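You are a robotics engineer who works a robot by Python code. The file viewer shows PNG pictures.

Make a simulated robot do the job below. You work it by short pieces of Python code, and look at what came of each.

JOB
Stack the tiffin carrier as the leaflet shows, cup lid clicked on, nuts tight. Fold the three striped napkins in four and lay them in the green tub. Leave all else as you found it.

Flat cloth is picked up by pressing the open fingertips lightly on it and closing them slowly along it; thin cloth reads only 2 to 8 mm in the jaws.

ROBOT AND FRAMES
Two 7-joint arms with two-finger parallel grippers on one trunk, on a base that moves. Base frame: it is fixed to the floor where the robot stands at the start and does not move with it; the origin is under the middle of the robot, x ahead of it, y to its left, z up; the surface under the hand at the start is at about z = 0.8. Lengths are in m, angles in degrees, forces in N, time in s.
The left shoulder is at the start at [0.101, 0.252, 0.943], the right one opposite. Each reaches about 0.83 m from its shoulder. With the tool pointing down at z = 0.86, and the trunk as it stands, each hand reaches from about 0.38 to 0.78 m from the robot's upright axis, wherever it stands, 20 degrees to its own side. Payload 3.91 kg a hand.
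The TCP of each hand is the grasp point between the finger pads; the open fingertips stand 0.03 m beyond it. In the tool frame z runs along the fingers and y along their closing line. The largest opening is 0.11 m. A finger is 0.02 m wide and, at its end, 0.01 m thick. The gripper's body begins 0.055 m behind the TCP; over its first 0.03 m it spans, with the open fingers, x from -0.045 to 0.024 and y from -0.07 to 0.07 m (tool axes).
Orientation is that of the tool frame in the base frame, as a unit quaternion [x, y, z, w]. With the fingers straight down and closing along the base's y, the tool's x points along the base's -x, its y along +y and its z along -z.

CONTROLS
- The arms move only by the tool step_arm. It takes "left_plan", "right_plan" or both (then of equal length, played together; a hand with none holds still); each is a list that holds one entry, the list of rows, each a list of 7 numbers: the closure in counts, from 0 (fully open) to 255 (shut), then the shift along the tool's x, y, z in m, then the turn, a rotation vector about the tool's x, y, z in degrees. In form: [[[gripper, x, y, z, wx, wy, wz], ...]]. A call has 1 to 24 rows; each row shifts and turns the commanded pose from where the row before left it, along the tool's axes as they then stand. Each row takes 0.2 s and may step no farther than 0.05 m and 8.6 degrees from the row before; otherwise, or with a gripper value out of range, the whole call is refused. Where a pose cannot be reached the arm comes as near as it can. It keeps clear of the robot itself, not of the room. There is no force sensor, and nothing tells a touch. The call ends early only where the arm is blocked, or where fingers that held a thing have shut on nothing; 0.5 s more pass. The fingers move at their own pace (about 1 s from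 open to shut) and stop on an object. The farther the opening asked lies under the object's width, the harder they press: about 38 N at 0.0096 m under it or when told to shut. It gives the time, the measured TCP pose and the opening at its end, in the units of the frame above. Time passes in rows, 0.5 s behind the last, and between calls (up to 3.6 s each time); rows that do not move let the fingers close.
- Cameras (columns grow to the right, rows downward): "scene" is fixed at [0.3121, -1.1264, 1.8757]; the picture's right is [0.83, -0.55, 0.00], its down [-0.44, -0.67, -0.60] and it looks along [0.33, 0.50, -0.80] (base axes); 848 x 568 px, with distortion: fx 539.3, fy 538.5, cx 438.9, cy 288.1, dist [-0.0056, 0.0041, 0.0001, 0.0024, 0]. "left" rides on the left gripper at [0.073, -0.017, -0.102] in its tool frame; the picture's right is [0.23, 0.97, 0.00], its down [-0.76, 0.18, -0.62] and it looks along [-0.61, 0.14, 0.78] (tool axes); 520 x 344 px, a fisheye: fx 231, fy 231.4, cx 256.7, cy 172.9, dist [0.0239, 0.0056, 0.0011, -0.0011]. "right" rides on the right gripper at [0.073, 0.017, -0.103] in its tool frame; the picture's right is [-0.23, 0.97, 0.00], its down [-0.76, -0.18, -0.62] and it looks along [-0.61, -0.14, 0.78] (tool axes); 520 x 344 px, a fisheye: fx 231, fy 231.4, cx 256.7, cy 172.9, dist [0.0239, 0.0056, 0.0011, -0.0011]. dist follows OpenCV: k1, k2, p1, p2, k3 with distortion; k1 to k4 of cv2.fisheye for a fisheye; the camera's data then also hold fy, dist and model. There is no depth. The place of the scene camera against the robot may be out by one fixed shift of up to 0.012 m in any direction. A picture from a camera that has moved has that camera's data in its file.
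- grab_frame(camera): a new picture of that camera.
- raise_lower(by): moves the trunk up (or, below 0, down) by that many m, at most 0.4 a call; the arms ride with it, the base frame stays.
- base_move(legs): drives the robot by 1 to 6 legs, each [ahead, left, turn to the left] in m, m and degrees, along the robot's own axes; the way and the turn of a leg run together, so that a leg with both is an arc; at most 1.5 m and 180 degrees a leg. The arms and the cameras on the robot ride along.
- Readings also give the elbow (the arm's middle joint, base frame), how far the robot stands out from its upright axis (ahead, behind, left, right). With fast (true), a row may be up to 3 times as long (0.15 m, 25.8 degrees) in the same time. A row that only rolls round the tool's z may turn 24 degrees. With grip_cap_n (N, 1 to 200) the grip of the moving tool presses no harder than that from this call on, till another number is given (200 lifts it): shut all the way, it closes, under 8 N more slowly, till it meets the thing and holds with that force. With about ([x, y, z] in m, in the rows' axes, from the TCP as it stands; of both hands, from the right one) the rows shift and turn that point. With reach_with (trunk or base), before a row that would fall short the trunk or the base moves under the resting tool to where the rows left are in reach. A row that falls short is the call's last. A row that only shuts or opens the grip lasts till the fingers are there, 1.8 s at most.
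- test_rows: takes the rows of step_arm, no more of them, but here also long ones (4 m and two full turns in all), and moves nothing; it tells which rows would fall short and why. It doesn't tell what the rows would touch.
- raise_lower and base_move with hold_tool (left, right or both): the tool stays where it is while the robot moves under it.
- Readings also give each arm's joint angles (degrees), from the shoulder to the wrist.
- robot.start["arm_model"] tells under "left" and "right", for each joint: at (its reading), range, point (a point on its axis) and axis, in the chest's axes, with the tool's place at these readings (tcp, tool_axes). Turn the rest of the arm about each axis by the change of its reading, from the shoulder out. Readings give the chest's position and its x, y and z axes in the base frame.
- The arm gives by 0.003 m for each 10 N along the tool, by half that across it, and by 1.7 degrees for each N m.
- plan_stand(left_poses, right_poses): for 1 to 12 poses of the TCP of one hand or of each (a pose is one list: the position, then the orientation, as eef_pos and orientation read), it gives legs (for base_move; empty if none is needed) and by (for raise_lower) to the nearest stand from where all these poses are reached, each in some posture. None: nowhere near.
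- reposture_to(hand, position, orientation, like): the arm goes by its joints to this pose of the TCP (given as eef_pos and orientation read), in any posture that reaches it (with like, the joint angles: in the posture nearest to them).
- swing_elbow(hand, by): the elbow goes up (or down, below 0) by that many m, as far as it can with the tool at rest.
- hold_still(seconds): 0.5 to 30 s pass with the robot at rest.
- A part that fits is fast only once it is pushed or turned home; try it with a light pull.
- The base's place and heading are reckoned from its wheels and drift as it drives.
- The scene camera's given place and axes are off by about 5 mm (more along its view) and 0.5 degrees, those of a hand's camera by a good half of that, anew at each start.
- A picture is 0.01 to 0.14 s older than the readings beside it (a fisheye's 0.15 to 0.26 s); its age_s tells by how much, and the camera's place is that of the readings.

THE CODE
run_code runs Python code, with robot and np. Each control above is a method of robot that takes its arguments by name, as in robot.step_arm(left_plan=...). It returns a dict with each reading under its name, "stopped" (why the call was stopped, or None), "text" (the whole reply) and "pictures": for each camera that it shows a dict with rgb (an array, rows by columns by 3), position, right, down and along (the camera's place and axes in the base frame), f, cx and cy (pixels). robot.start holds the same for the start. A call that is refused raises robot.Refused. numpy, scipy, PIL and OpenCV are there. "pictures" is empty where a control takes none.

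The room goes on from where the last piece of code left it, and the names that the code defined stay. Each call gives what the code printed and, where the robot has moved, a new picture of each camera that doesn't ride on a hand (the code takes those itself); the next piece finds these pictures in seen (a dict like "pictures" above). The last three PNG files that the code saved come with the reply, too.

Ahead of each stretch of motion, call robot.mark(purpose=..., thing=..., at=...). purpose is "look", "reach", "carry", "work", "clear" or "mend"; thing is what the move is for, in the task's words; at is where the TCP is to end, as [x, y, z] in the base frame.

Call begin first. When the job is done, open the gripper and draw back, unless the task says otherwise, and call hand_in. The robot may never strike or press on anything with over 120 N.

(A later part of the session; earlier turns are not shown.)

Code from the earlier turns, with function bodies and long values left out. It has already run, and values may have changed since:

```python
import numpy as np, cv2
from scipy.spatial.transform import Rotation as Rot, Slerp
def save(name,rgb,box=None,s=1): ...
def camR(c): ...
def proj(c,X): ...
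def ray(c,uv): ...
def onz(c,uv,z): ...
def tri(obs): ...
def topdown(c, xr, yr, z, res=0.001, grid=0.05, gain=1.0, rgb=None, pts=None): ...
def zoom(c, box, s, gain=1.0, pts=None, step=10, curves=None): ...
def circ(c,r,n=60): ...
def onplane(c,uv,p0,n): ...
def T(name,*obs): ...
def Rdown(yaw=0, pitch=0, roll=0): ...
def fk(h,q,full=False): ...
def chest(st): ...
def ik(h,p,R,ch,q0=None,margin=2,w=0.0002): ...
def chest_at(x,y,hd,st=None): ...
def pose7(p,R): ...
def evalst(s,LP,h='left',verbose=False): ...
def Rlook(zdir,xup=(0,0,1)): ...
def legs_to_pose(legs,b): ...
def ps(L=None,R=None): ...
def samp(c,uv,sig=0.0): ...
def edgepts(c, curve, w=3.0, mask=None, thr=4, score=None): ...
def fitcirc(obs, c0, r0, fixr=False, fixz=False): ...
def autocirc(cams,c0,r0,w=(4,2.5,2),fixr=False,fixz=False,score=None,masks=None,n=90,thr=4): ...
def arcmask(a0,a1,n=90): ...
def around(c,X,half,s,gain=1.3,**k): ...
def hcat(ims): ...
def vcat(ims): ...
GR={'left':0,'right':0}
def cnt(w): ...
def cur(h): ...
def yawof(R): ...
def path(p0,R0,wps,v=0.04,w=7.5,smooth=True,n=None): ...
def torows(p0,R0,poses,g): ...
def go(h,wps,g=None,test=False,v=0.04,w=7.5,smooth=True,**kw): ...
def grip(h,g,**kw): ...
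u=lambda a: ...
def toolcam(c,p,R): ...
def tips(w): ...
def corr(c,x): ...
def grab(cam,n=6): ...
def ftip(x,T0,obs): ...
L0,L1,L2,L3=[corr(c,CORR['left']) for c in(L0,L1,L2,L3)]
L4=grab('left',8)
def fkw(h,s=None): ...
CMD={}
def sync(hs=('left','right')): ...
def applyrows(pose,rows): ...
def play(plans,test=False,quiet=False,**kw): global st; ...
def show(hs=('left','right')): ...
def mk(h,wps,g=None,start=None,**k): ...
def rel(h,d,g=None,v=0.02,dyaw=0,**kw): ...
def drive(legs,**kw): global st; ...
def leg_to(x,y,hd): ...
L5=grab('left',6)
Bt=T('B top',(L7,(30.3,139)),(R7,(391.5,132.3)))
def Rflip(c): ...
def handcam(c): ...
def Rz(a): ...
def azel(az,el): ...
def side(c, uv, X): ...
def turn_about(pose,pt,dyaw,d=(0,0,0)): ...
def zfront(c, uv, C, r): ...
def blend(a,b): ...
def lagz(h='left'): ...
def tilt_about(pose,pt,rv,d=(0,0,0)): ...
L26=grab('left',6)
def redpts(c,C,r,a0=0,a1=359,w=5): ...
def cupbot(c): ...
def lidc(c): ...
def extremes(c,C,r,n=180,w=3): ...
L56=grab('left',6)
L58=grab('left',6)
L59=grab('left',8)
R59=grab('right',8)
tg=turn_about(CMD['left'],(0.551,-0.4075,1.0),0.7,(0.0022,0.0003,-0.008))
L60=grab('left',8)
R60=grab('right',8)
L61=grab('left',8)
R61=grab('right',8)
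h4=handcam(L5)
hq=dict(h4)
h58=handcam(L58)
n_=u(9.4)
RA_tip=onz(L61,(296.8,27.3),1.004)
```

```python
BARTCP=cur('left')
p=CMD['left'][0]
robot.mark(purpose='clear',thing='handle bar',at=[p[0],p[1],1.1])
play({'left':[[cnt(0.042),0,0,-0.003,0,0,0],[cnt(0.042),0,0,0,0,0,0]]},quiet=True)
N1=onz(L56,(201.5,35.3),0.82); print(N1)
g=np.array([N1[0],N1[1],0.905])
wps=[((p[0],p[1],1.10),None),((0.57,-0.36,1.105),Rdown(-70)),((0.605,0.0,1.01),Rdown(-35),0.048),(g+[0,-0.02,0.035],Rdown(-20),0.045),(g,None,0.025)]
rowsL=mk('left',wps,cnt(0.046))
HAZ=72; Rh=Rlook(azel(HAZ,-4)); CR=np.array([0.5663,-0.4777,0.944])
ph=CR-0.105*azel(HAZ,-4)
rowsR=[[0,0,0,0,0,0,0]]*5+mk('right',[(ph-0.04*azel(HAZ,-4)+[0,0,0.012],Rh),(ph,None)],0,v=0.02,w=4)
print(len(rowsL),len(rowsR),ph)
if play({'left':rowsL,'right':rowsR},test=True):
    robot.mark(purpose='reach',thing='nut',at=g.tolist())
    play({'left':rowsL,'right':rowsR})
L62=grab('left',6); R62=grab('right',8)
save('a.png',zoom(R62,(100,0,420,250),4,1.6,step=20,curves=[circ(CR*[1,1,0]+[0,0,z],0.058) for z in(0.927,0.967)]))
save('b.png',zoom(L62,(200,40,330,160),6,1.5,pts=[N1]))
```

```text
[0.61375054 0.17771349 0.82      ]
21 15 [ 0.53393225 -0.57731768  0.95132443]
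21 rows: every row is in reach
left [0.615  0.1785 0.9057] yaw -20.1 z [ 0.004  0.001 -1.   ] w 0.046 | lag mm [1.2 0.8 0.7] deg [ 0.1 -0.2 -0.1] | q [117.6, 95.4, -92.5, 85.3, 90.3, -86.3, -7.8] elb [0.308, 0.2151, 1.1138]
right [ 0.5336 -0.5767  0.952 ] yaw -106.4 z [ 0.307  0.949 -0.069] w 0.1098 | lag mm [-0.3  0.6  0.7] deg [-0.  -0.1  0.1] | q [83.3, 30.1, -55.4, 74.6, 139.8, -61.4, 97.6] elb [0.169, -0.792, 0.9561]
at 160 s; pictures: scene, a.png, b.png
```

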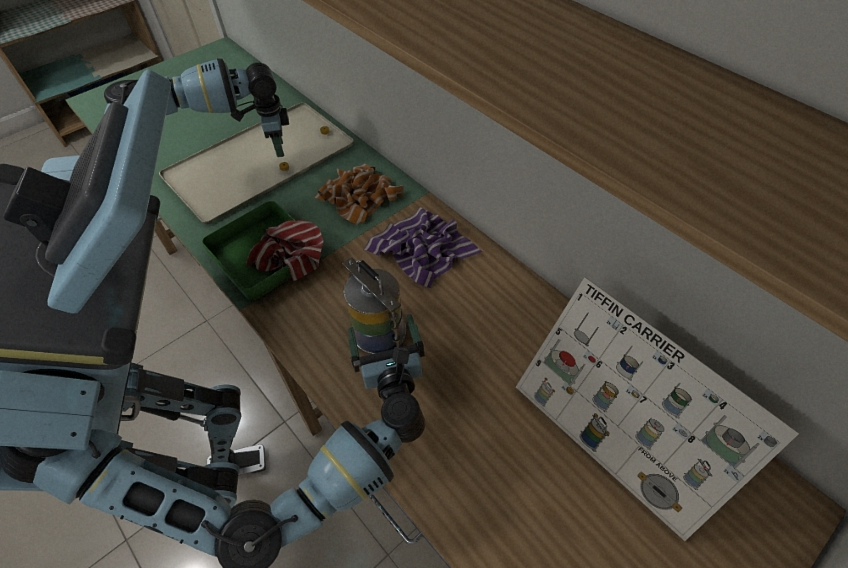

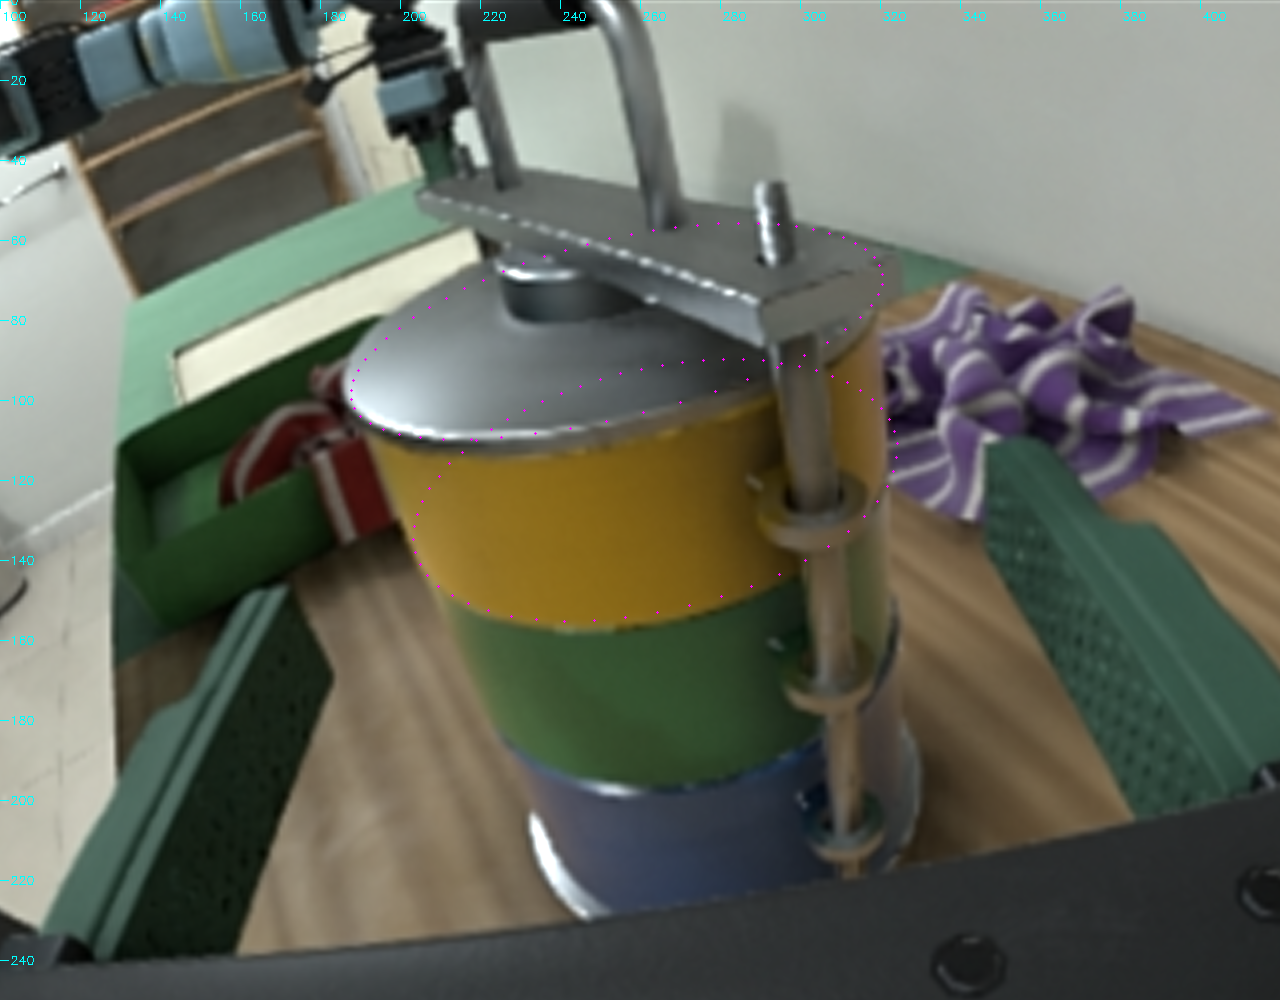

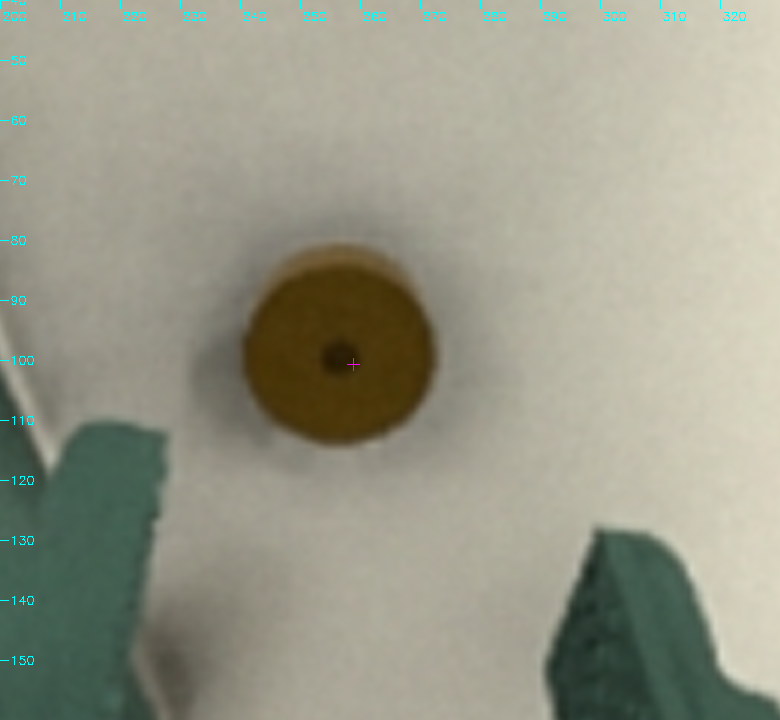

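```python
def vline_fit(c,L,Rr):
    # upright cylinder from left and right silhouette pixels
    aL=np.mean([np.arctan2(*ray(c,p)[1::-1]) for p in L]); aR=np.mean([np.arctan2(*ray(c,p)[1::-1]) for p in Rr]); return aL,aR
aL,aR=vline_fit(R62,[(195,115),(201,130),(208,145),(216,166)],[(320.5,90),(321.5,110),(322,130)])
D=0.0585/np.sin((aL-aR)/2); Cc=R62['position']+D*u(np.degrees((aL+aR)/2)); print(Cc,D)
seam=np.array([(212,148.5),(225,155),(245,157.5),(265,156),(285,150),(299,144.5)],float)
print(fitcirc([(R62,seam)],(0.566,-0.478,0.927),0.0585,fixr=True))
Bs=T('B tip',(R62,(292.3,45.3)),(R61,(223.5,74)))
print(side(R62,(292.3,45.3),Bs),side(R62,(294,65.5),Bs))
pR,RR=cur('right'); print('tin centre in right tool',RR.inv().apply(Cc*[1,1,0]+[0,0,0.944]-pR))
nut62=np.array([(240.4,99.5),(245,88),(256.5,83.8),(268,88.5),(272.7,99.5),(268,110),(256.5,114.3),(245,110)],float)
for z in (0.818,0.821): print(fitcirc([(L62,nut62)],(0.614,0.177,z),0.014,fixz=True))
T('nut1',(L62,(256.5,99.6)),(L56,(201.5,35.3)),(L26,(236.7,175)))
```

```text
[ 0.56699223 -0.47066923  1.03022014] 0.2013018417247634
(array([ 0.56795005, -0.47332017,  0.92117414]), 0.0585, 0.026478544521605713)
B tip [ 0.579  -0.5411  0.9996] [array([-0.3,  0. ]), array([ 0.1, -0. ])]
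(0.1, 0.9996) (-0.8, 0.987)
tin centre in right tool [-0.00025353 -0.0008163   0.1114488 ]
(array([0.61322981, 0.17570608, 0.818     ]), np.float64(0.014244861462653009), 0.1125665661356173)
(array([0.61210294, 0.17584911, 0.821     ]), np.float64(0.0140215806562336), 0.11256659833168031)
nut1 [0.6137 0.1769 0.8184] [array([1.4, 0.4]), array([-0.4, -0.5]), array([-0.5, -0.3])]
at 160 s; pictures: none, as the robot has not moved
```

```python
pR,RR=CMD['right']; tR=pR+RR.apply([0,-0.0007,0.0565])
lag=cur('left')[0]-CMD['left'][0]
g=np.array([0.6131-lag[0],0.1757-lag[1],0.8428])
rowsL=mk('left',[(g+[0,0,0.012],None,0.018),(g,None,0.008)],cnt(0.042))
rowsR=mk('right',[(tR-RR.apply([0,0,0.012]),None,0.015),(tR,None,0.006)],0)
robot.mark(purpose='reach',thing='nut',at=g.tolist())
play({'left':rowsL,'right':rowsR})
L63=grab('left',6); R63=grab('right',8)
save('a.png',zoom(R63,(100,0,440,250),3.5,1.6,step=20))
save('b.png',zoom(L63,(200,80,330,180),6,1.5))
```

```text
left [0.6133 0.1762 0.8437] yaw -20.0 z [ 0.004 -0.001 -1.   ] w 0.0422 | lag mm [1.4 1.3 0.9] deg [-0.  -0.2 -0. ] | q [111.2, 93.9, -97.5, 84.2, 92.0, -75.1, -7.6] elb [0.3159, 0.211, 1.1108]
right [ 0.5501 -0.5229  0.9484] yaw -106.4 z [ 0.307  0.949 -0.069] w 0.1098 | lag mm [-0.6  0.6  1. ] deg [-0.  -0.1  0.1] | q [83.4, 24.5, -57.1, 74.8, 136.4, -56.2, 99.5] elb [0.1902, -0.7679, 0.9481]
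at 162 s; pictures: scene, a.png, b.png
```

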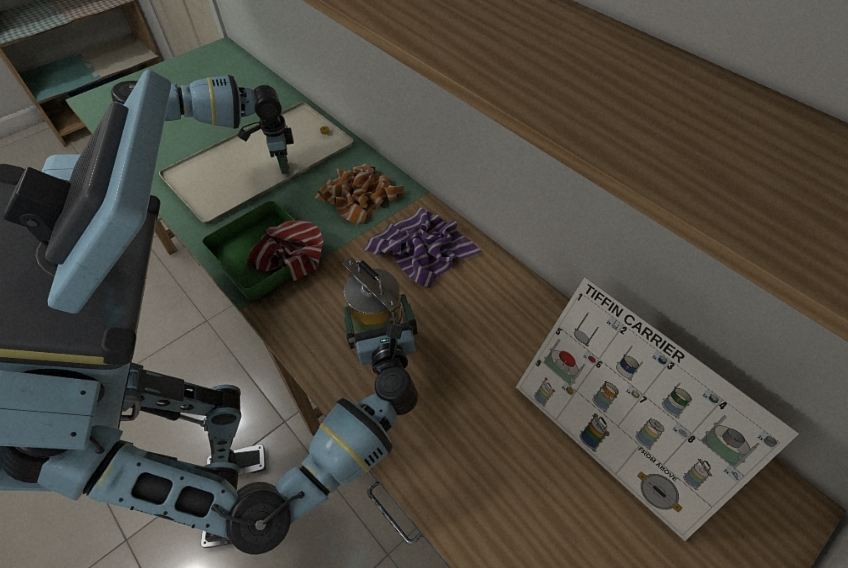

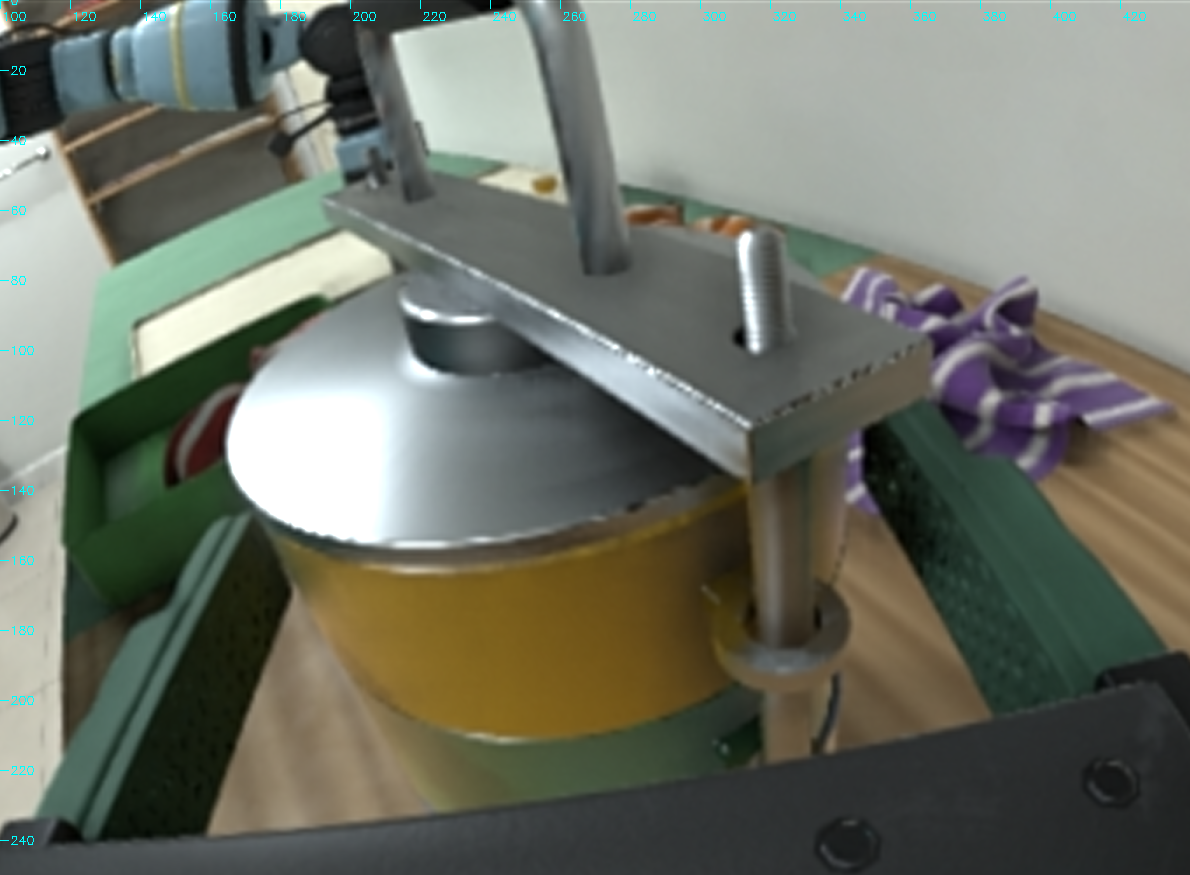

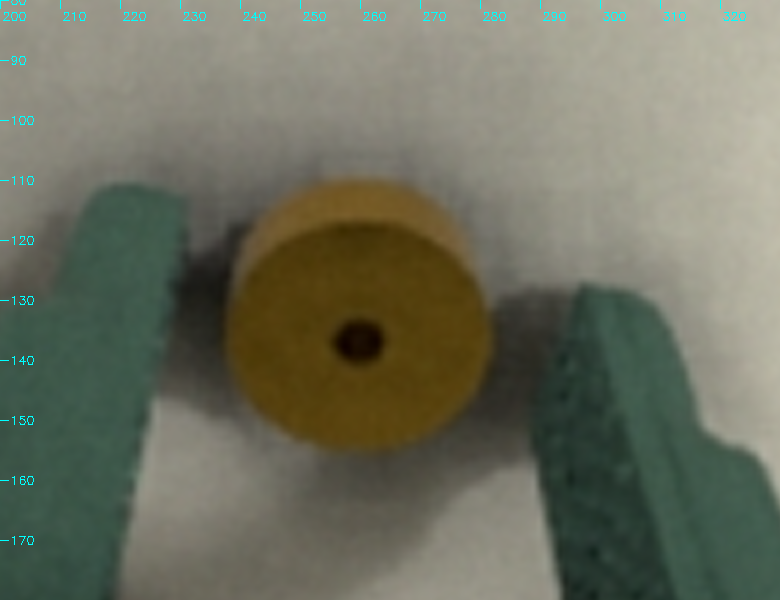

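```python
nut63=np.array([(237.7,135.5),(244,122),(260,117),(275.5,122.5),(282.2,136.5),(276,149.5),(260,155.3),(244,149)],float)
h63=handcam(L63); Cn,r,e=fitcirc([(h63,nut63)],(0,0,-0.024),0.0141,fixr=True); print(Cn,r,e,onz(h63,(259.7,137),Cn[2]))
d=Rz(-20).apply(Cn*[1,1,0])
if np.linalg.norm(d)>0.0008: rel('left',d,v=0.004,g=cnt(0.036),smooth=False)
grip('left',cnt(0.012))
L64=grab('left',6)
save('b.png',zoom(L64,(200,80,330,180),7,1.5))
```

```text
[ 0.00025096 -0.00083482 -0.02413795] 0.0141 0.13849725255241815 [ 0.00031077 -0.00097902 -0.02413795]
left [0.6128 0.1748 0.8436] yaw -20.0 z [ 0.004  0.001 -1.   ] w 0.0361 | lag mm [1.  0.8 0.8] deg [ 0.1 -0.2 -0. ] | q [111.2, 93.9, -97.4, 84.5, 91.9, -75.1, -7.4] elb [0.316, 0.212, 1.1108]
left [0.6128 0.1749 0.8435] yaw -20.0 z [ 0.004  0.001 -1.   ] w 0.0258 | lag mm [1.  0.9 0.7] deg [ 0.1 -0.2 -0. ] | q [111.2, 94.0, -97.5, 84.5, 92.0, -75.1, -7.4] elb [0.316, 0.212, 1.1108]
at 163 s; pictures: scene, b.png
```

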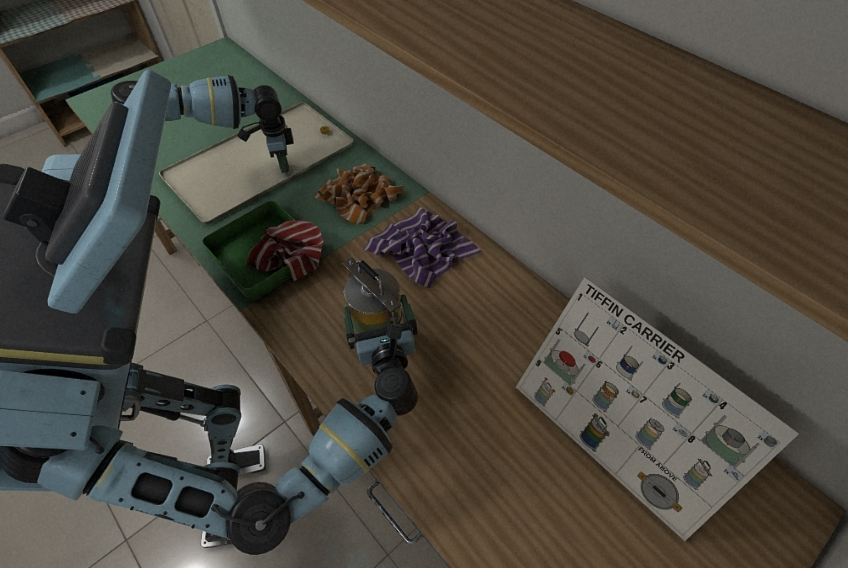

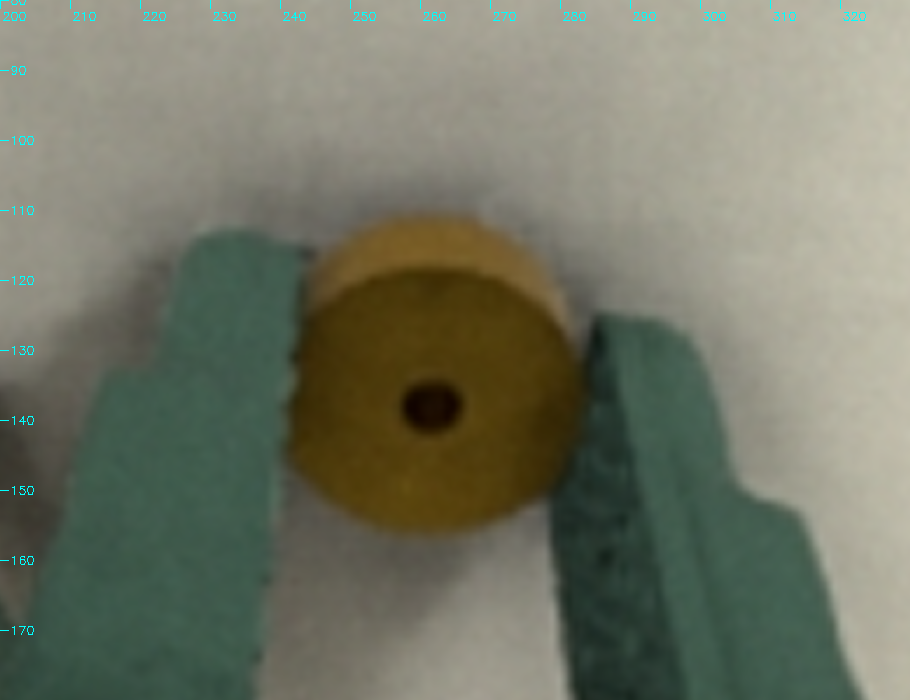

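```python
h64=handcam(L64); Nh=onz(h64,(261.8,138),-0.024); print(Nh)
p=CMD['left'][0]
SB=np.array([0.5751,-0.5446,0])
tp=SB+[0,-0.0007,1.07]
wps=[(p+[0,0,0.07],None,0.03),((0.62,-0.05,1.03),Rdown(15),0.045),((0.60,-0.36,1.115),Rdown(60),0.045),((tp[0],tp[1],1.11),Rdown(82),0.035),(tp,None,0.02)]
if go('left',wps,test=True):
    robot.mark(purpose='carry',thing='nut',at=[tp[0],tp[1],1.04])
    go('left',wps)
L65=grab('left',8); R65=grab('right',8)
save('a.png',hcat([zoom(R65,(240,0,400,140),5,1.8),zoom(L65,(210,70,320,180),6.5,1.8)]))
```

```text
[ 0.00048805  0.00078239 -0.024     ]
25 rows: every row is in reach
left [ 0.5756 -0.5441  1.0712] yaw 81.9 z [-0.    -0.003 -1.   ] w 0.0258 | lag mm [0.5 1.2 1.2] deg [-0.2  0.  -0.1] | q [134.0, -4.1, -90.4, 44.6, 102.0, -99.7, 154.1] elb [0.4548, -0.2658, 1.2029]
at 169 s; pictures: scene, a.png
```

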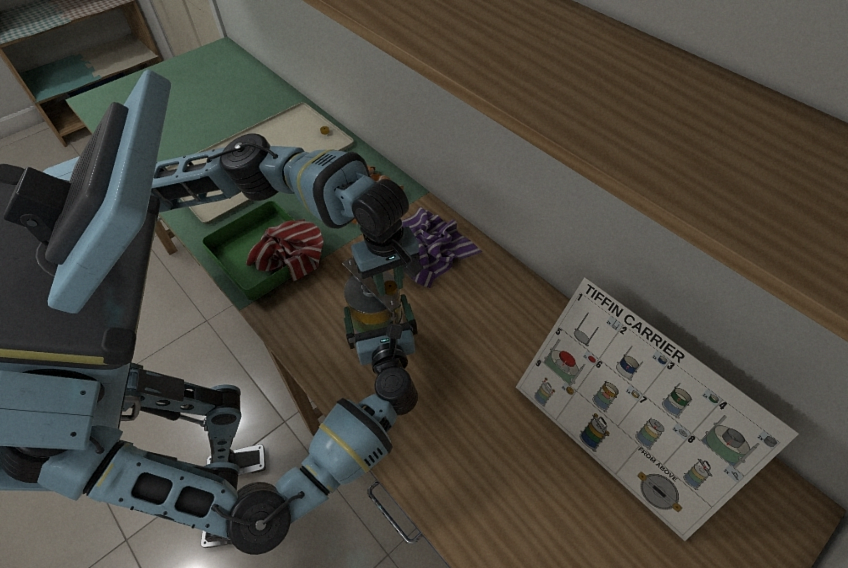

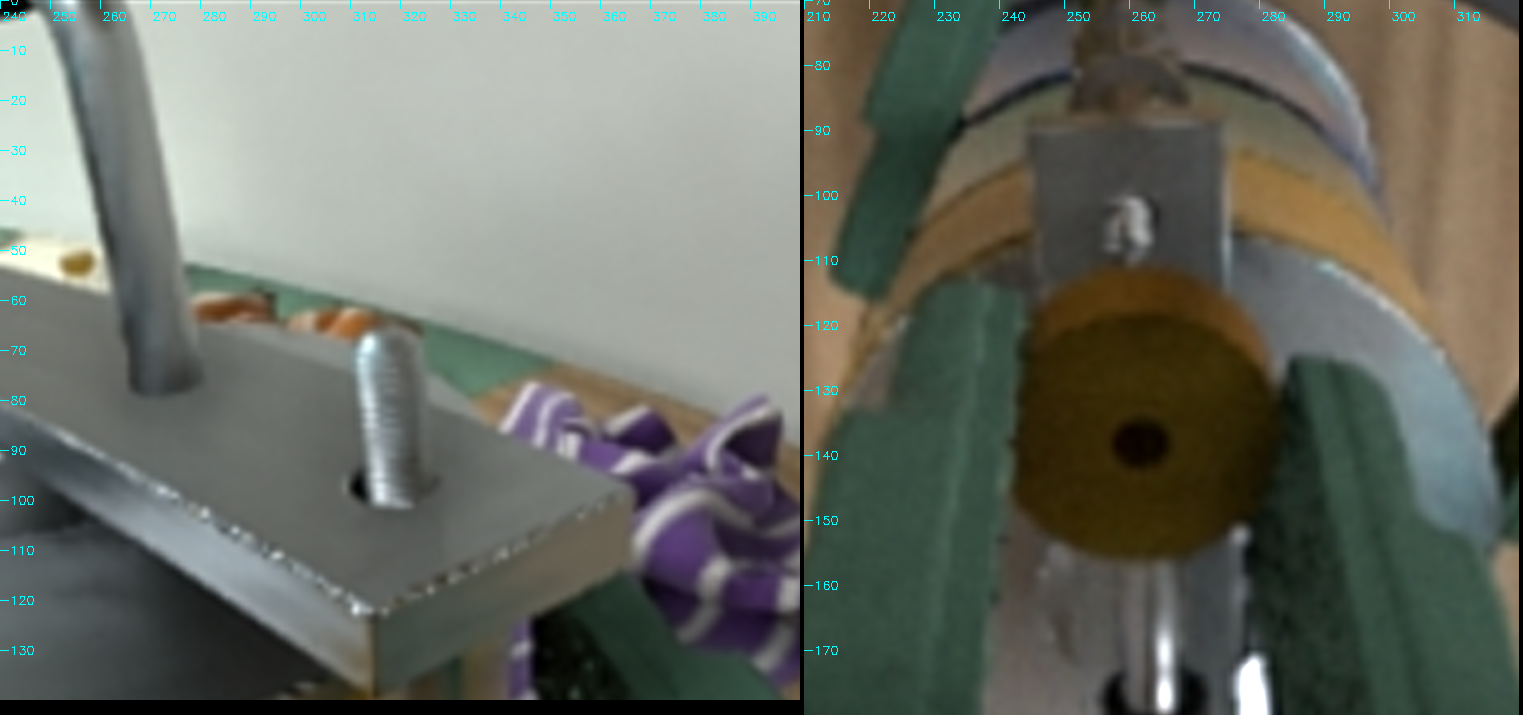

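```python
tipB=onz(L65,(260,107.3),1.004); print(tipB,onz(L65,(260,102.5),0.991))
pL,RL=cur('left'); nw=onz(L65,(261.8,138),pL[2]-0.024); print(nw)
d=(tipB-nw)*[1,1,0]; print(d)
p=CMD['left'][0]+d
go('left',[((p[0],p[1],1.047),None)],v=0.01)
L66=grab('left',8); R66=grab('right',8)
save('a.png',hcat([zoom(R66,(240,0,400,140),5,1.8),zoom(L66,(210,70,320,180),6.5,1.8)]))
```

```text
[ 0.57653475 -0.54619888  1.004     ] [ 0.57630724 -0.54528517  0.991     ]
[ 0.57552733 -0.54295985  1.0472    ]
[ 0.00100741 -0.00323902 -0.        ]
left [ 0.5764 -0.5471  1.0476] yaw 81.9 z [-0.002 -0.001 -1.   ] w 0.0258 | lag mm [0.3 1.4 0.6] deg [-0.1  0.1 -0.1] | q [131.7, -3.7, -90.8, 46.1, 100.7, -97.8, 154.9] elb [0.4591, -0.2649, 1.19]
at 171 s; pictures: scene, a.png
```

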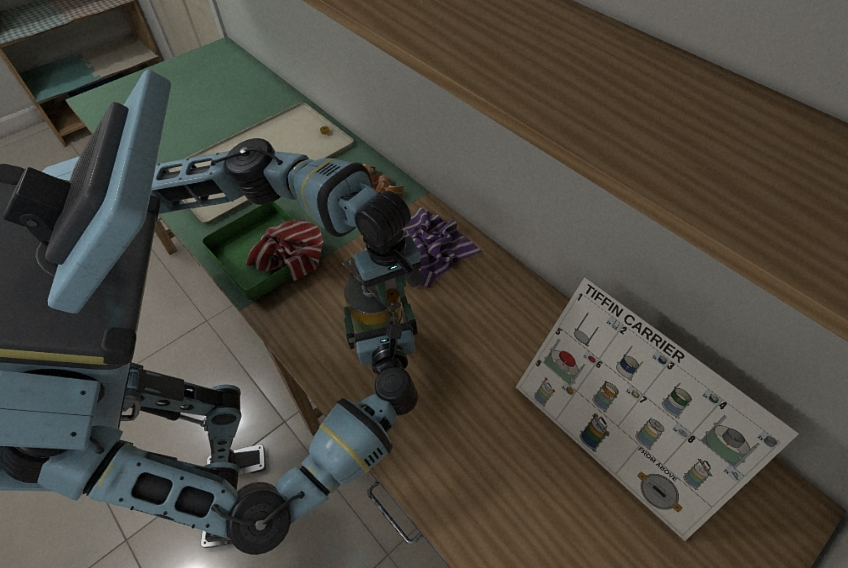

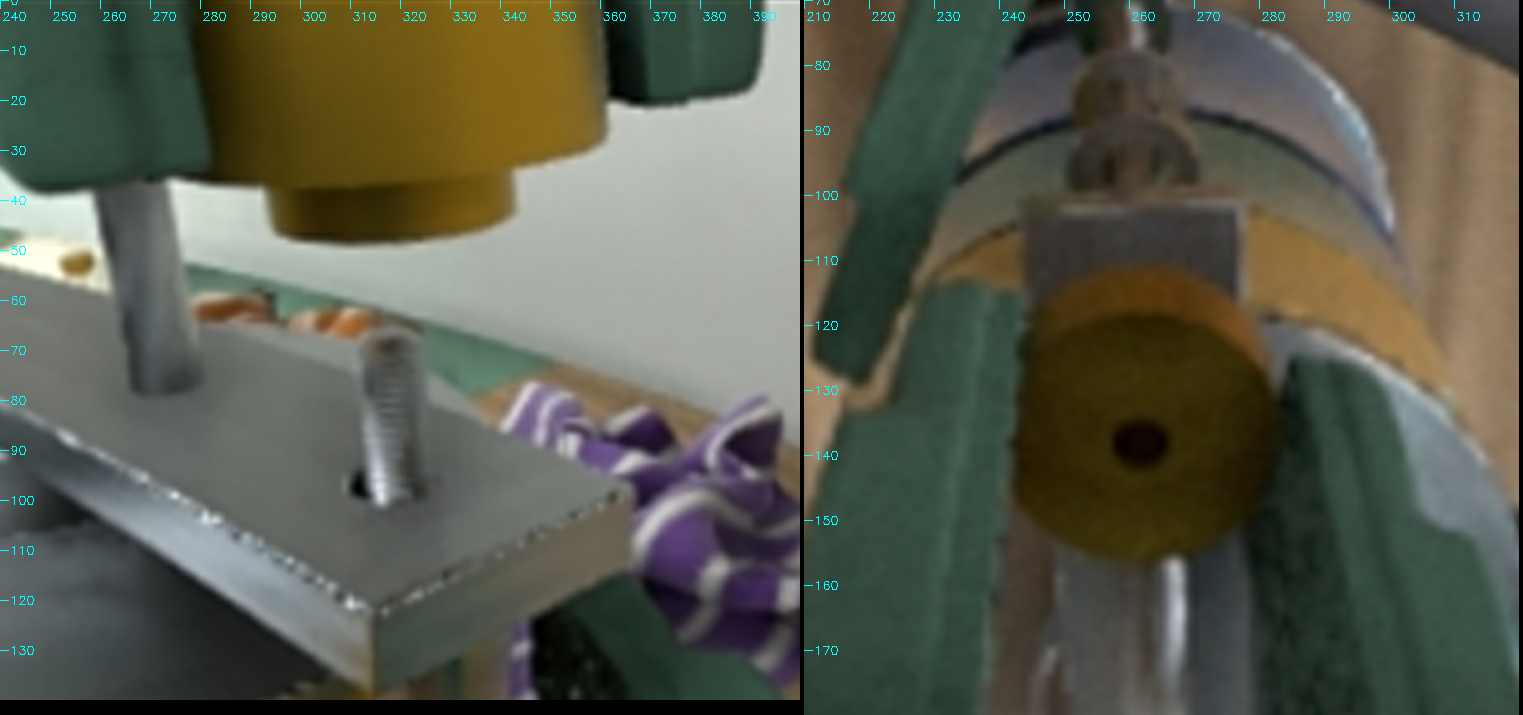

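```python
az=lambda c,uv: float(np.degrees(np.arctan2(*ray(c,uv)[1::-1])))
Bs=T('B tip',(R62,(292.3,45.3)),(R66,(317.6,67)),(R61,(223.5,74)))
Bs2=T('B tip',(R62,(292.3,45.3)),(R66,(317.6,67)))
T('B base',(R62,(294,64.5)),(R66,(318.6,97)))
print('stud range',np.linalg.norm((Bs-R66['position'])[:2]),np.linalg.norm((Bs2-R66['position'])[:2]))
aS=az(R66,(317.6,67)); aL=az(R66,(294,43)); aR=az(R66,(343,40)); aN=az(R66,(361.4,22)); ac=(aL+aR)/2
print(aS,az(R66,(318.6,97)),ac,'nut range',0.0141/np.sin(np.radians(ac-aN)),'collar half angle',(aL-aR)/2)
# the bar's width as a scale at the stud
print('bar corners',az(R66,(314,122)),az(R66,(366.5,98)))
for z in (0.985,0.987,0.989):
    a=onz(R66,(314,122),z); b=onz(R66,(366.3,98),z); h=onz(R66,(318.6,97),z); print(z,np.linalg.norm(a-b).round(4),np.linalg.norm((h-R66['position'])[:2]).round(4))
print(side(R66,(317.6,67),Bs),side(R66,(318.5,42),Bs),side(R66,(318.6,97),Bs))
a=onz(L66,(244,101.5),0.991); b=onz(L66,(276.7,102),0.991); print('bar end',(a+b)/2,np.linalg.norm(a-b))
a=onz(L65,(244.5,89.3),0.991); b=onz(L65,(275,89),0.991); print('bar end',(a+b)/2,np.linalg.norm(a-b))
print('nut',onz(L66,(261.8,138),cur('left')[0][2]-0.024))
```

```text
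B tip [ 0.5782 -0.5432  1.    ] [array([0.1, 0.1]), array([-1.2, -1.7]), array([0.4, 0.3])]
B tip [ 0.5757 -0.5484  1.0013] [array([-0.1,  0.1]), array([ 0.2, -0.2])]
B base [ 0.5755 -0.5472  0.9898] [array([ 0.1, -0. ]), array([-0.1,  0.1])]
stud range 0.0803477926588548 0.0746452962136894
60.030110956646 60.56384797706834 59.088091416762026 nut range 0.07813569556213736 collar half angle 5.8328603239886085
bar corners 62.478641525882686 47.781183988268275
0.985 0.0261 0.0856
0.987 0.0248 0.0814
0.989 0.0236 0.0773
(0.3, 0.9993) (1.7, 1.0083) (-0.4, 0.9875)
bar end [ 0.57806562 -0.55792924  0.991     ] 0.023940626708780454
bar end [ 0.57764103 -0.55716812  0.991     ] 0.02494491679471833
nut [ 0.57638776 -0.54585756  1.0236    ]
at 171 s; pictures: none, as the robot has not moved
```

```python
Bs=np.array([0.5772,-0.5452,1.0005])
def vl(X,z0,z1,n=30): return np.array([[X[0],X[1],z] for z in np.linspace(z0,z1,n)])
Bs=R66['position']+ray(R66,(317.6,67))*0.078/np.linalg.norm(ray(R66,(317.6,67))[:2]); print(Bs)
cur_=[vl(Bs,0.87,1.025,60),circ([Bs[0],Bs[1],1.009],0.008),circ([Bs[0],Bs[1],1.0125],0.0141),circ([Bs[0],Bs[1],0.957],0.004,20),circ([Bs[0],Bs[1],0.988],0.0025,20)]
save('a.png',zoom(R66,(250,0,400,225),6,1.8,curves=cur_))
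```

```text
[ 0.57734198 -0.54541111  1.00010252]
at 171 s; pictures: a.png
```

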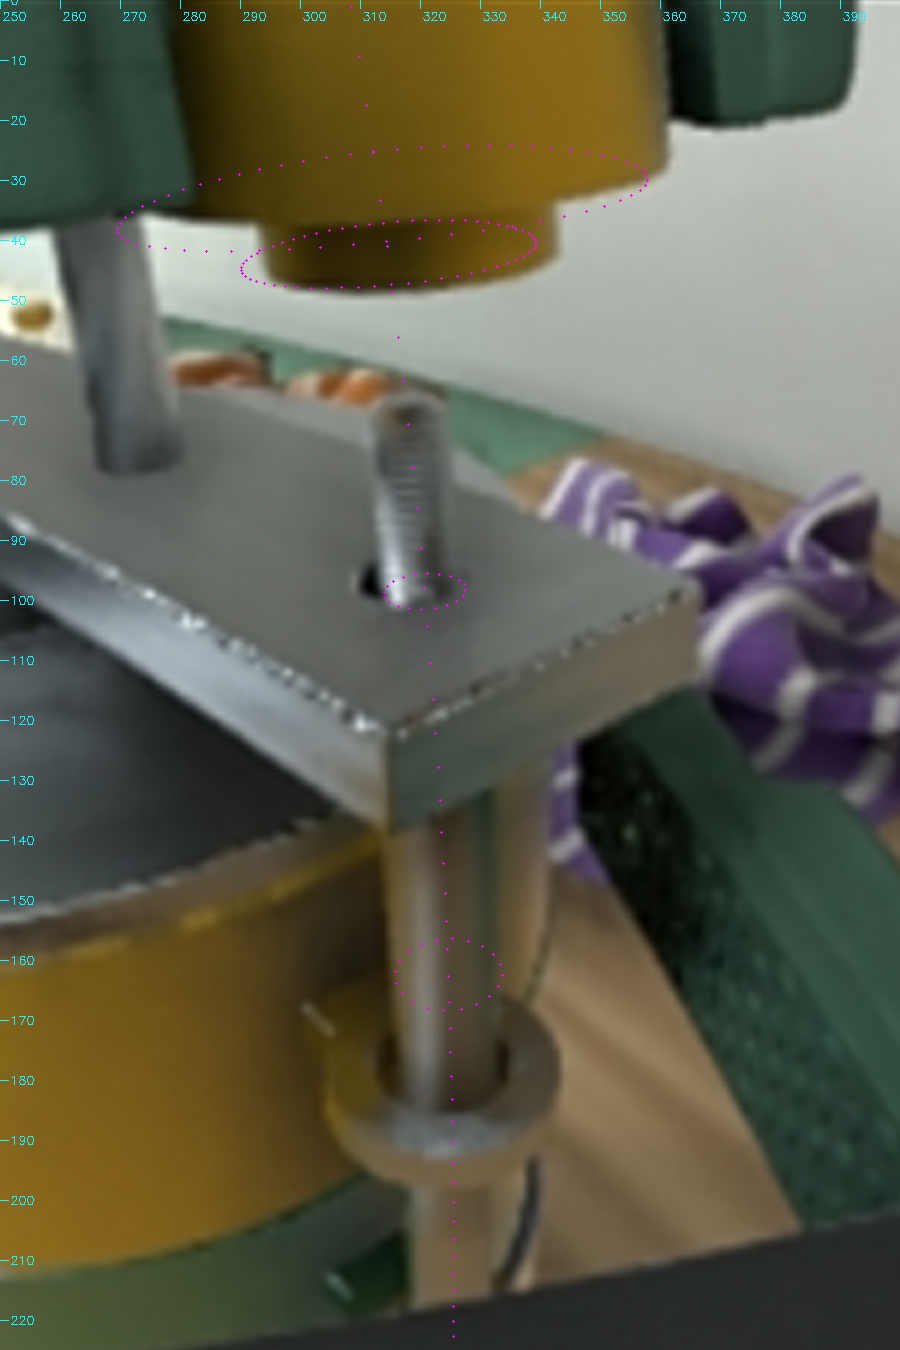

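```python
rel('left',(-0.0003,0.0018,-0.0065),v=0.004)
L67=grab('left',6); R67=grab('right',8)
cur_=[vl(Bs,0.98,1.025,30),circ([Bs[0],Bs[1],1.0025],0.008),circ([Bs[0],Bs[1],1.007],0.01385)]
save('a.png',zoom(R67,(250,0,400,130),7,1.8,curves=cur_))
```

```text
left [ 0.5764 -0.5458  1.0414] yaw 81.9 z [-0.002 -0.001 -1.   ] w 0.0258 | lag mm [0.6 0.9 0.9] deg [-0.1  0.1 -0.1] | q [131.1, -3.0, -90.8, 47.4, 100.4, -97.3, 155.5] elb [0.4619, -0.2621, 1.187]
at 172 s; pictures: scene, a.png
```

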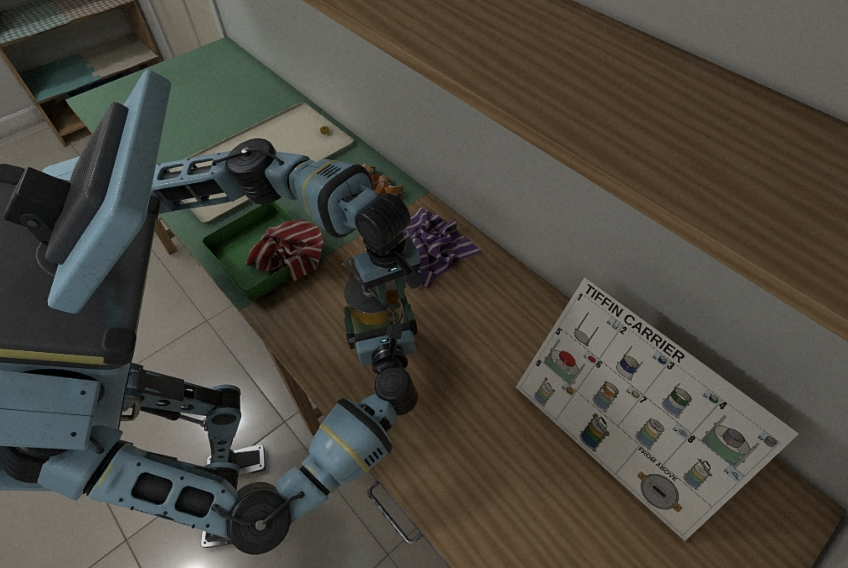

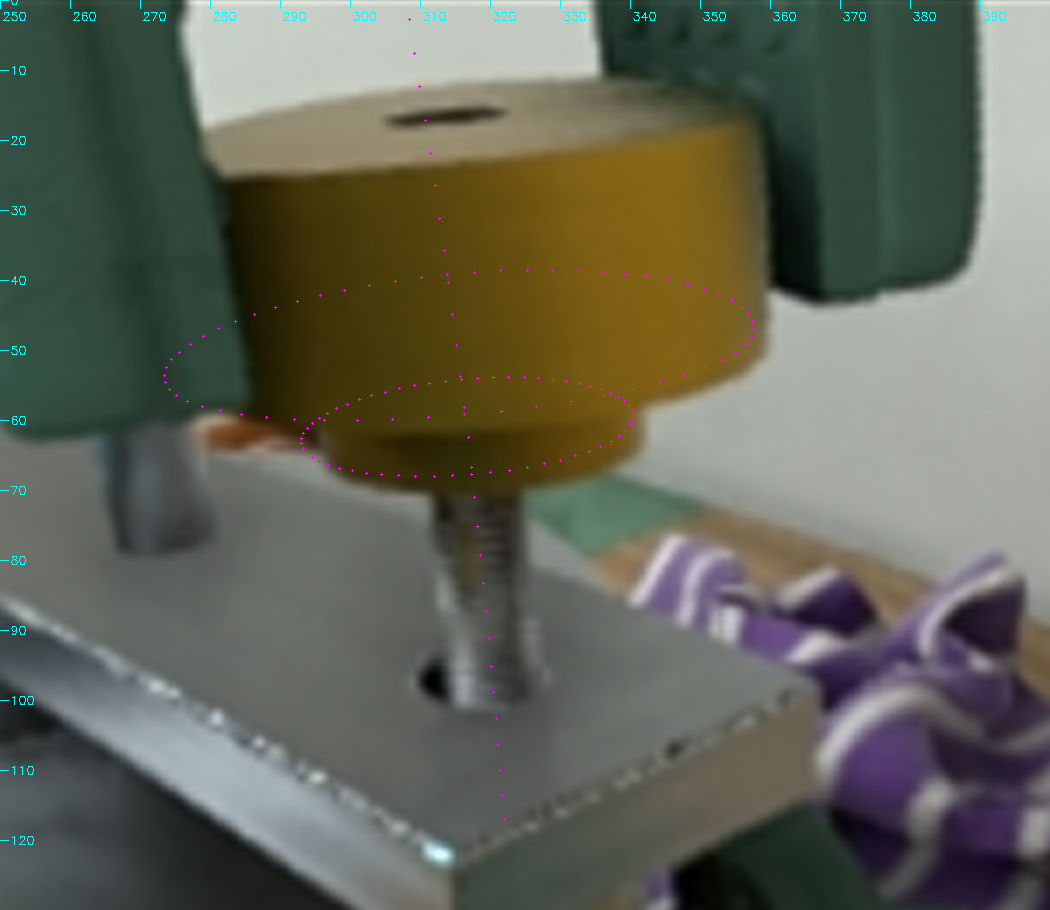

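```python
robot.mark(purpose='work',thing='nut',at=[0.576,-0.5455,1.037])
rel('left',(-0.0006,0.0003,-0.005),v=0.003)
L68=grab('left',6); R68=grab('right',8)
save('a.png',zoom(R68,(250,0,400,130),7,1.8,curves=[vl(Bs,0.98,1.025,30)]))
```

```text
left [ 0.5756 -0.5456  1.0372] yaw 81.9 z [-0.    -0.003 -1.   ] w 0.0258 | lag mm [0.4 0.8 1.7] deg [-0.2  0.  -0.1] | q [130.8, -2.6, -90.9, 48.4, 100.2, -96.9, 156.0] elb [0.464, -0.26, 1.185]
at 172 s; pictures: scene, a.png
```

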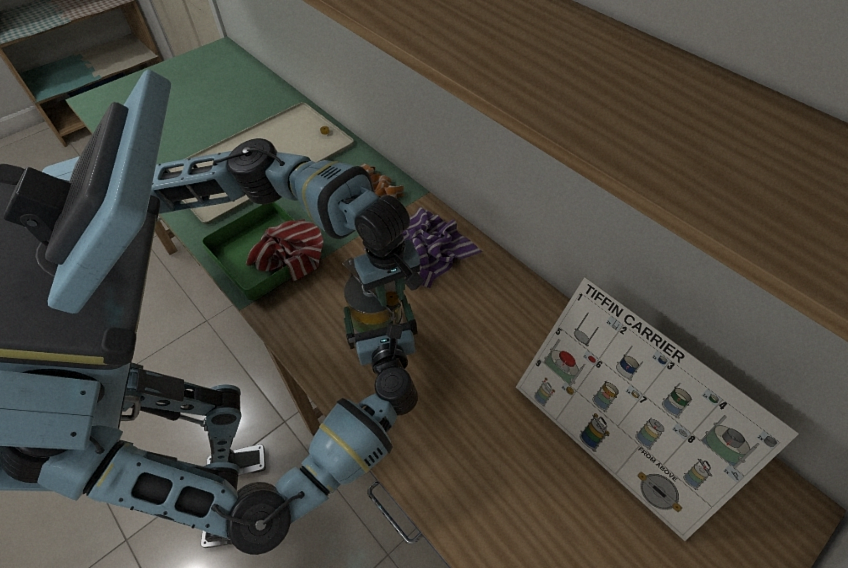

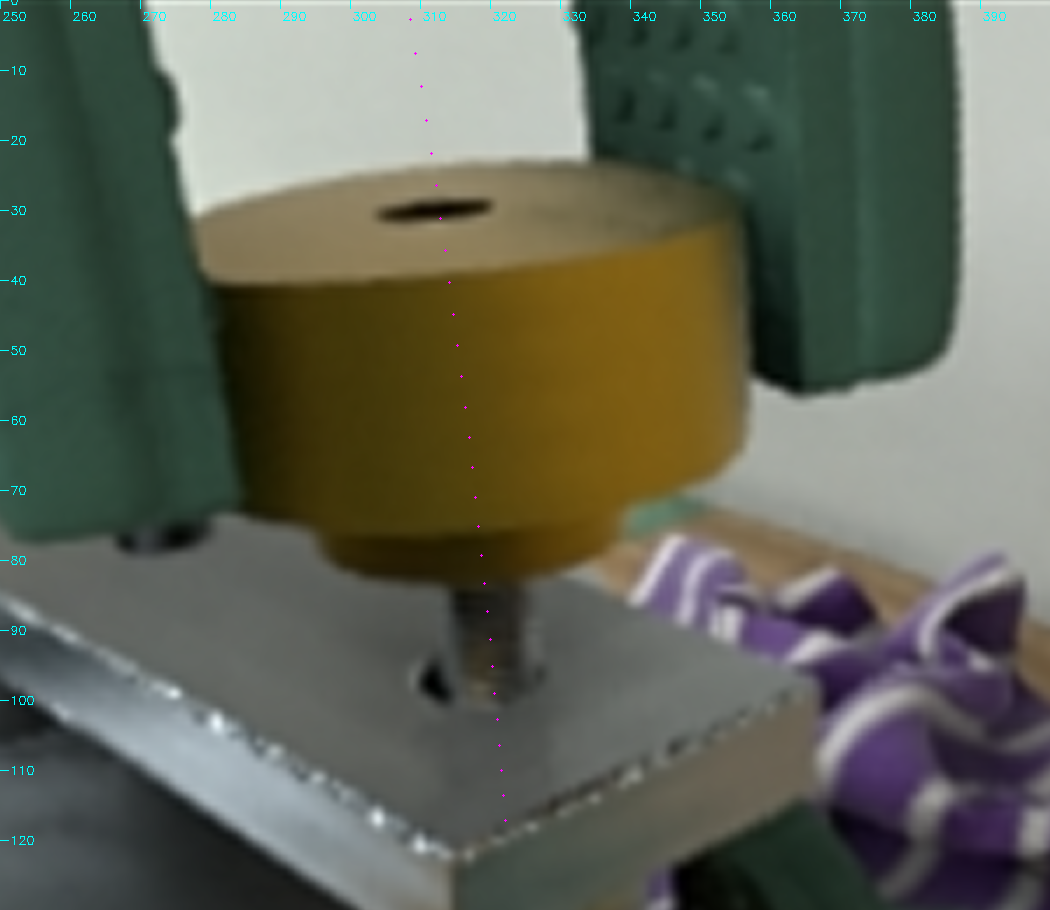

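```python
def screw(h,axis_xy,dyaw,dz,step=8,g=None,**kw):
    p0,R0=CMD[h]; n=int(np.ceil(abs(dyaw)/step)); pt=np.array([axis_xy[0],axis_xy[1],0])
    poses=[turn_about((p0,R0),pt,dyaw*k/n,(0,0,dz*k/n)) for k in range(1,n+1)]
    return play({h:torows(p0,R0,poses,GR[h] if g is None else g)},**kw)
AX=CMD['left'][0]+Rz(82).apply([-0.0006,0.0003,0])
rel('left',(0,0,-0.0012),smooth=False)
screw('left',AX,-96,-0.001,step=8)
L69=grab('left',6); R69=grab('right',8)
save('a.png',hcat([zoom(R69,(250,0,400,130),6,1.8,curves=[vl(Bs,0.98,1.025,30)]),zoom(L69,(210,70,330,180),6,1.8)]))
```

```text
left [ 0.5756 -0.5455  1.0353] yaw 81.9 z [-0.002 -0.001 -1.   ] w 0.0258 | lag mm [0.4 0.9 1. ] deg [-0.1  0.1 -0.1] | q [130.6, -2.6, -90.9, 48.5, 100.1, -96.7, 156.0] elb [0.4638, -0.26, 1.1839]
left [ 0.5759 -0.5459  1.0339] yaw -14.3 z [ 0.004  0.001 -1.   ] w 0.0258 | lag mm [0.6 1.5 0.6] deg [ 0.1 -0.2 -0.3] | q [129.2, -2.8, -88.5, 48.3, 97.1, -97.8, 60.0] elb [0.464, -0.262, 1.1788]
at 176 s; pictures: scene, a.png
```

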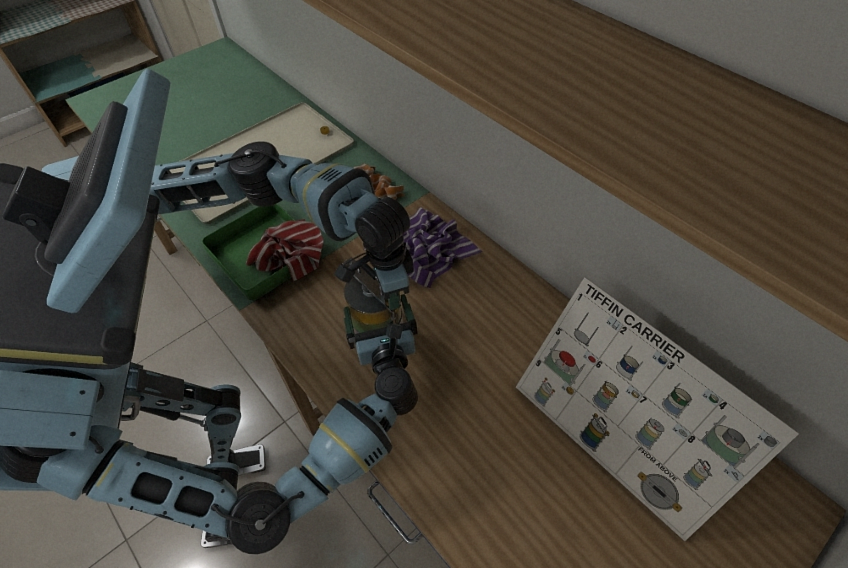

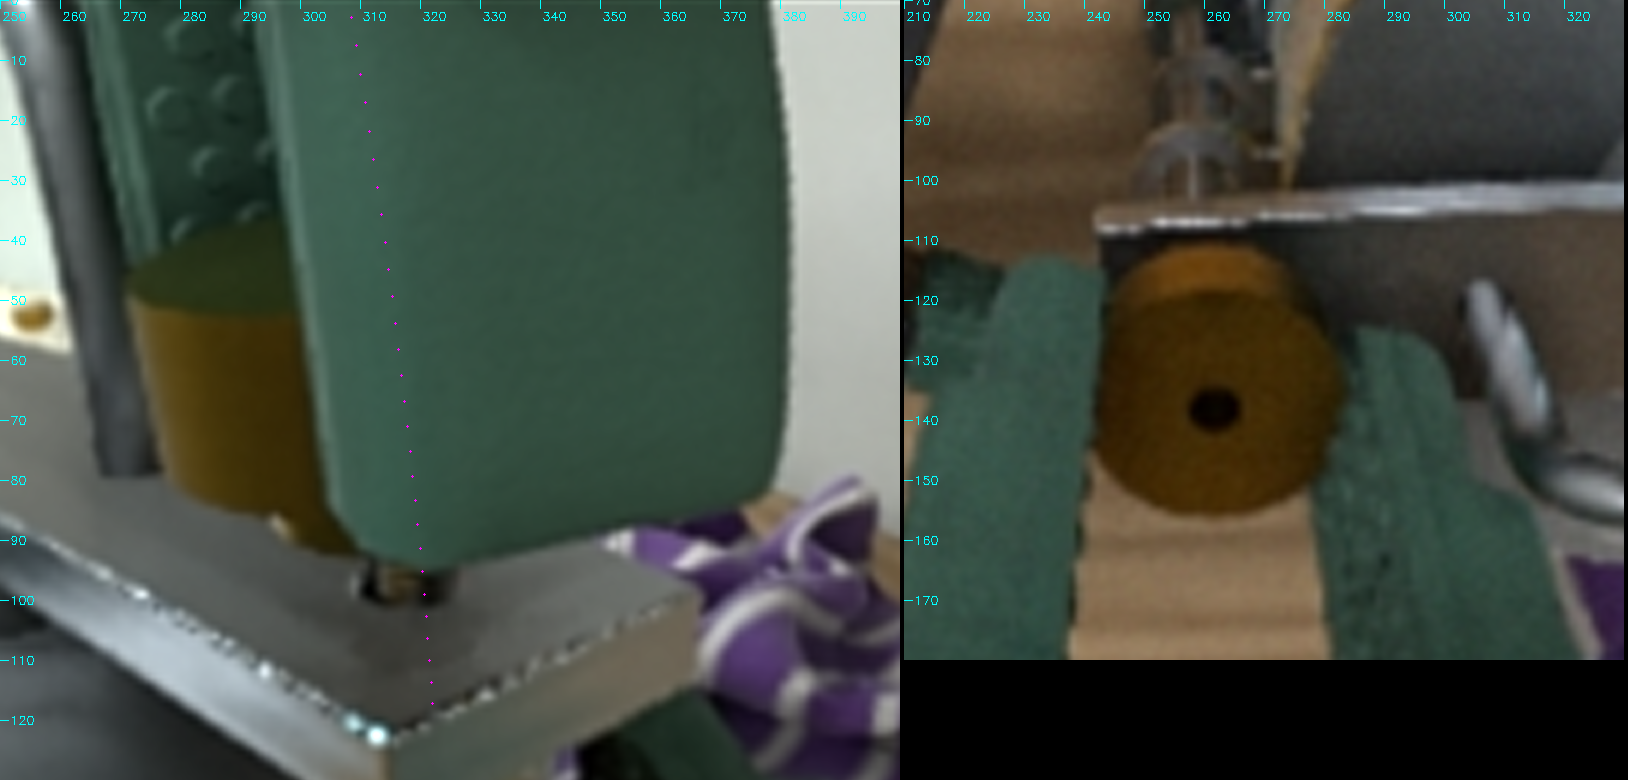

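```python
for i in range(3):
    rel('left',(0,0,-0.002),smooth=False)
    if lagz()>0.0018: break
L70=grab('left',6); R70=grab('right',8)
save('a.png',hcat([zoom(R70,(250,0,400,130),6,1.8,curves=[vl(Bs,0.98,1.025,30)]),zoom(L70,(210,70,330,180),6,1.8)]))
```

```text
left [ 0.5761 -0.546   1.0323] yaw -14.1 z [ 0.004  0.001 -1.   ] w 0.0258 | lag mm [0.8 1.4 1. ] deg [ 0.1 -0.2 -0.1] | q [129.0, -2.8, -88.5, 48.4, 97.0, -97.7, 60.2] elb [0.4651, -0.262, 1.1779]
left [ 0.5763 -0.5459  1.0312] yaw -14.1 z [ 0.004  0.001 -1.   ] w 0.0251 | lag mm [1.  1.5 1.9] deg [ 0.1 -0.2 -0.1] | q [128.9, -2.7, -88.5, 48.6, 96.9, -97.5, 60.3] elb [0.465, -0.2609, 1.1769]
at 177 s; pictures: scene, a.png
```

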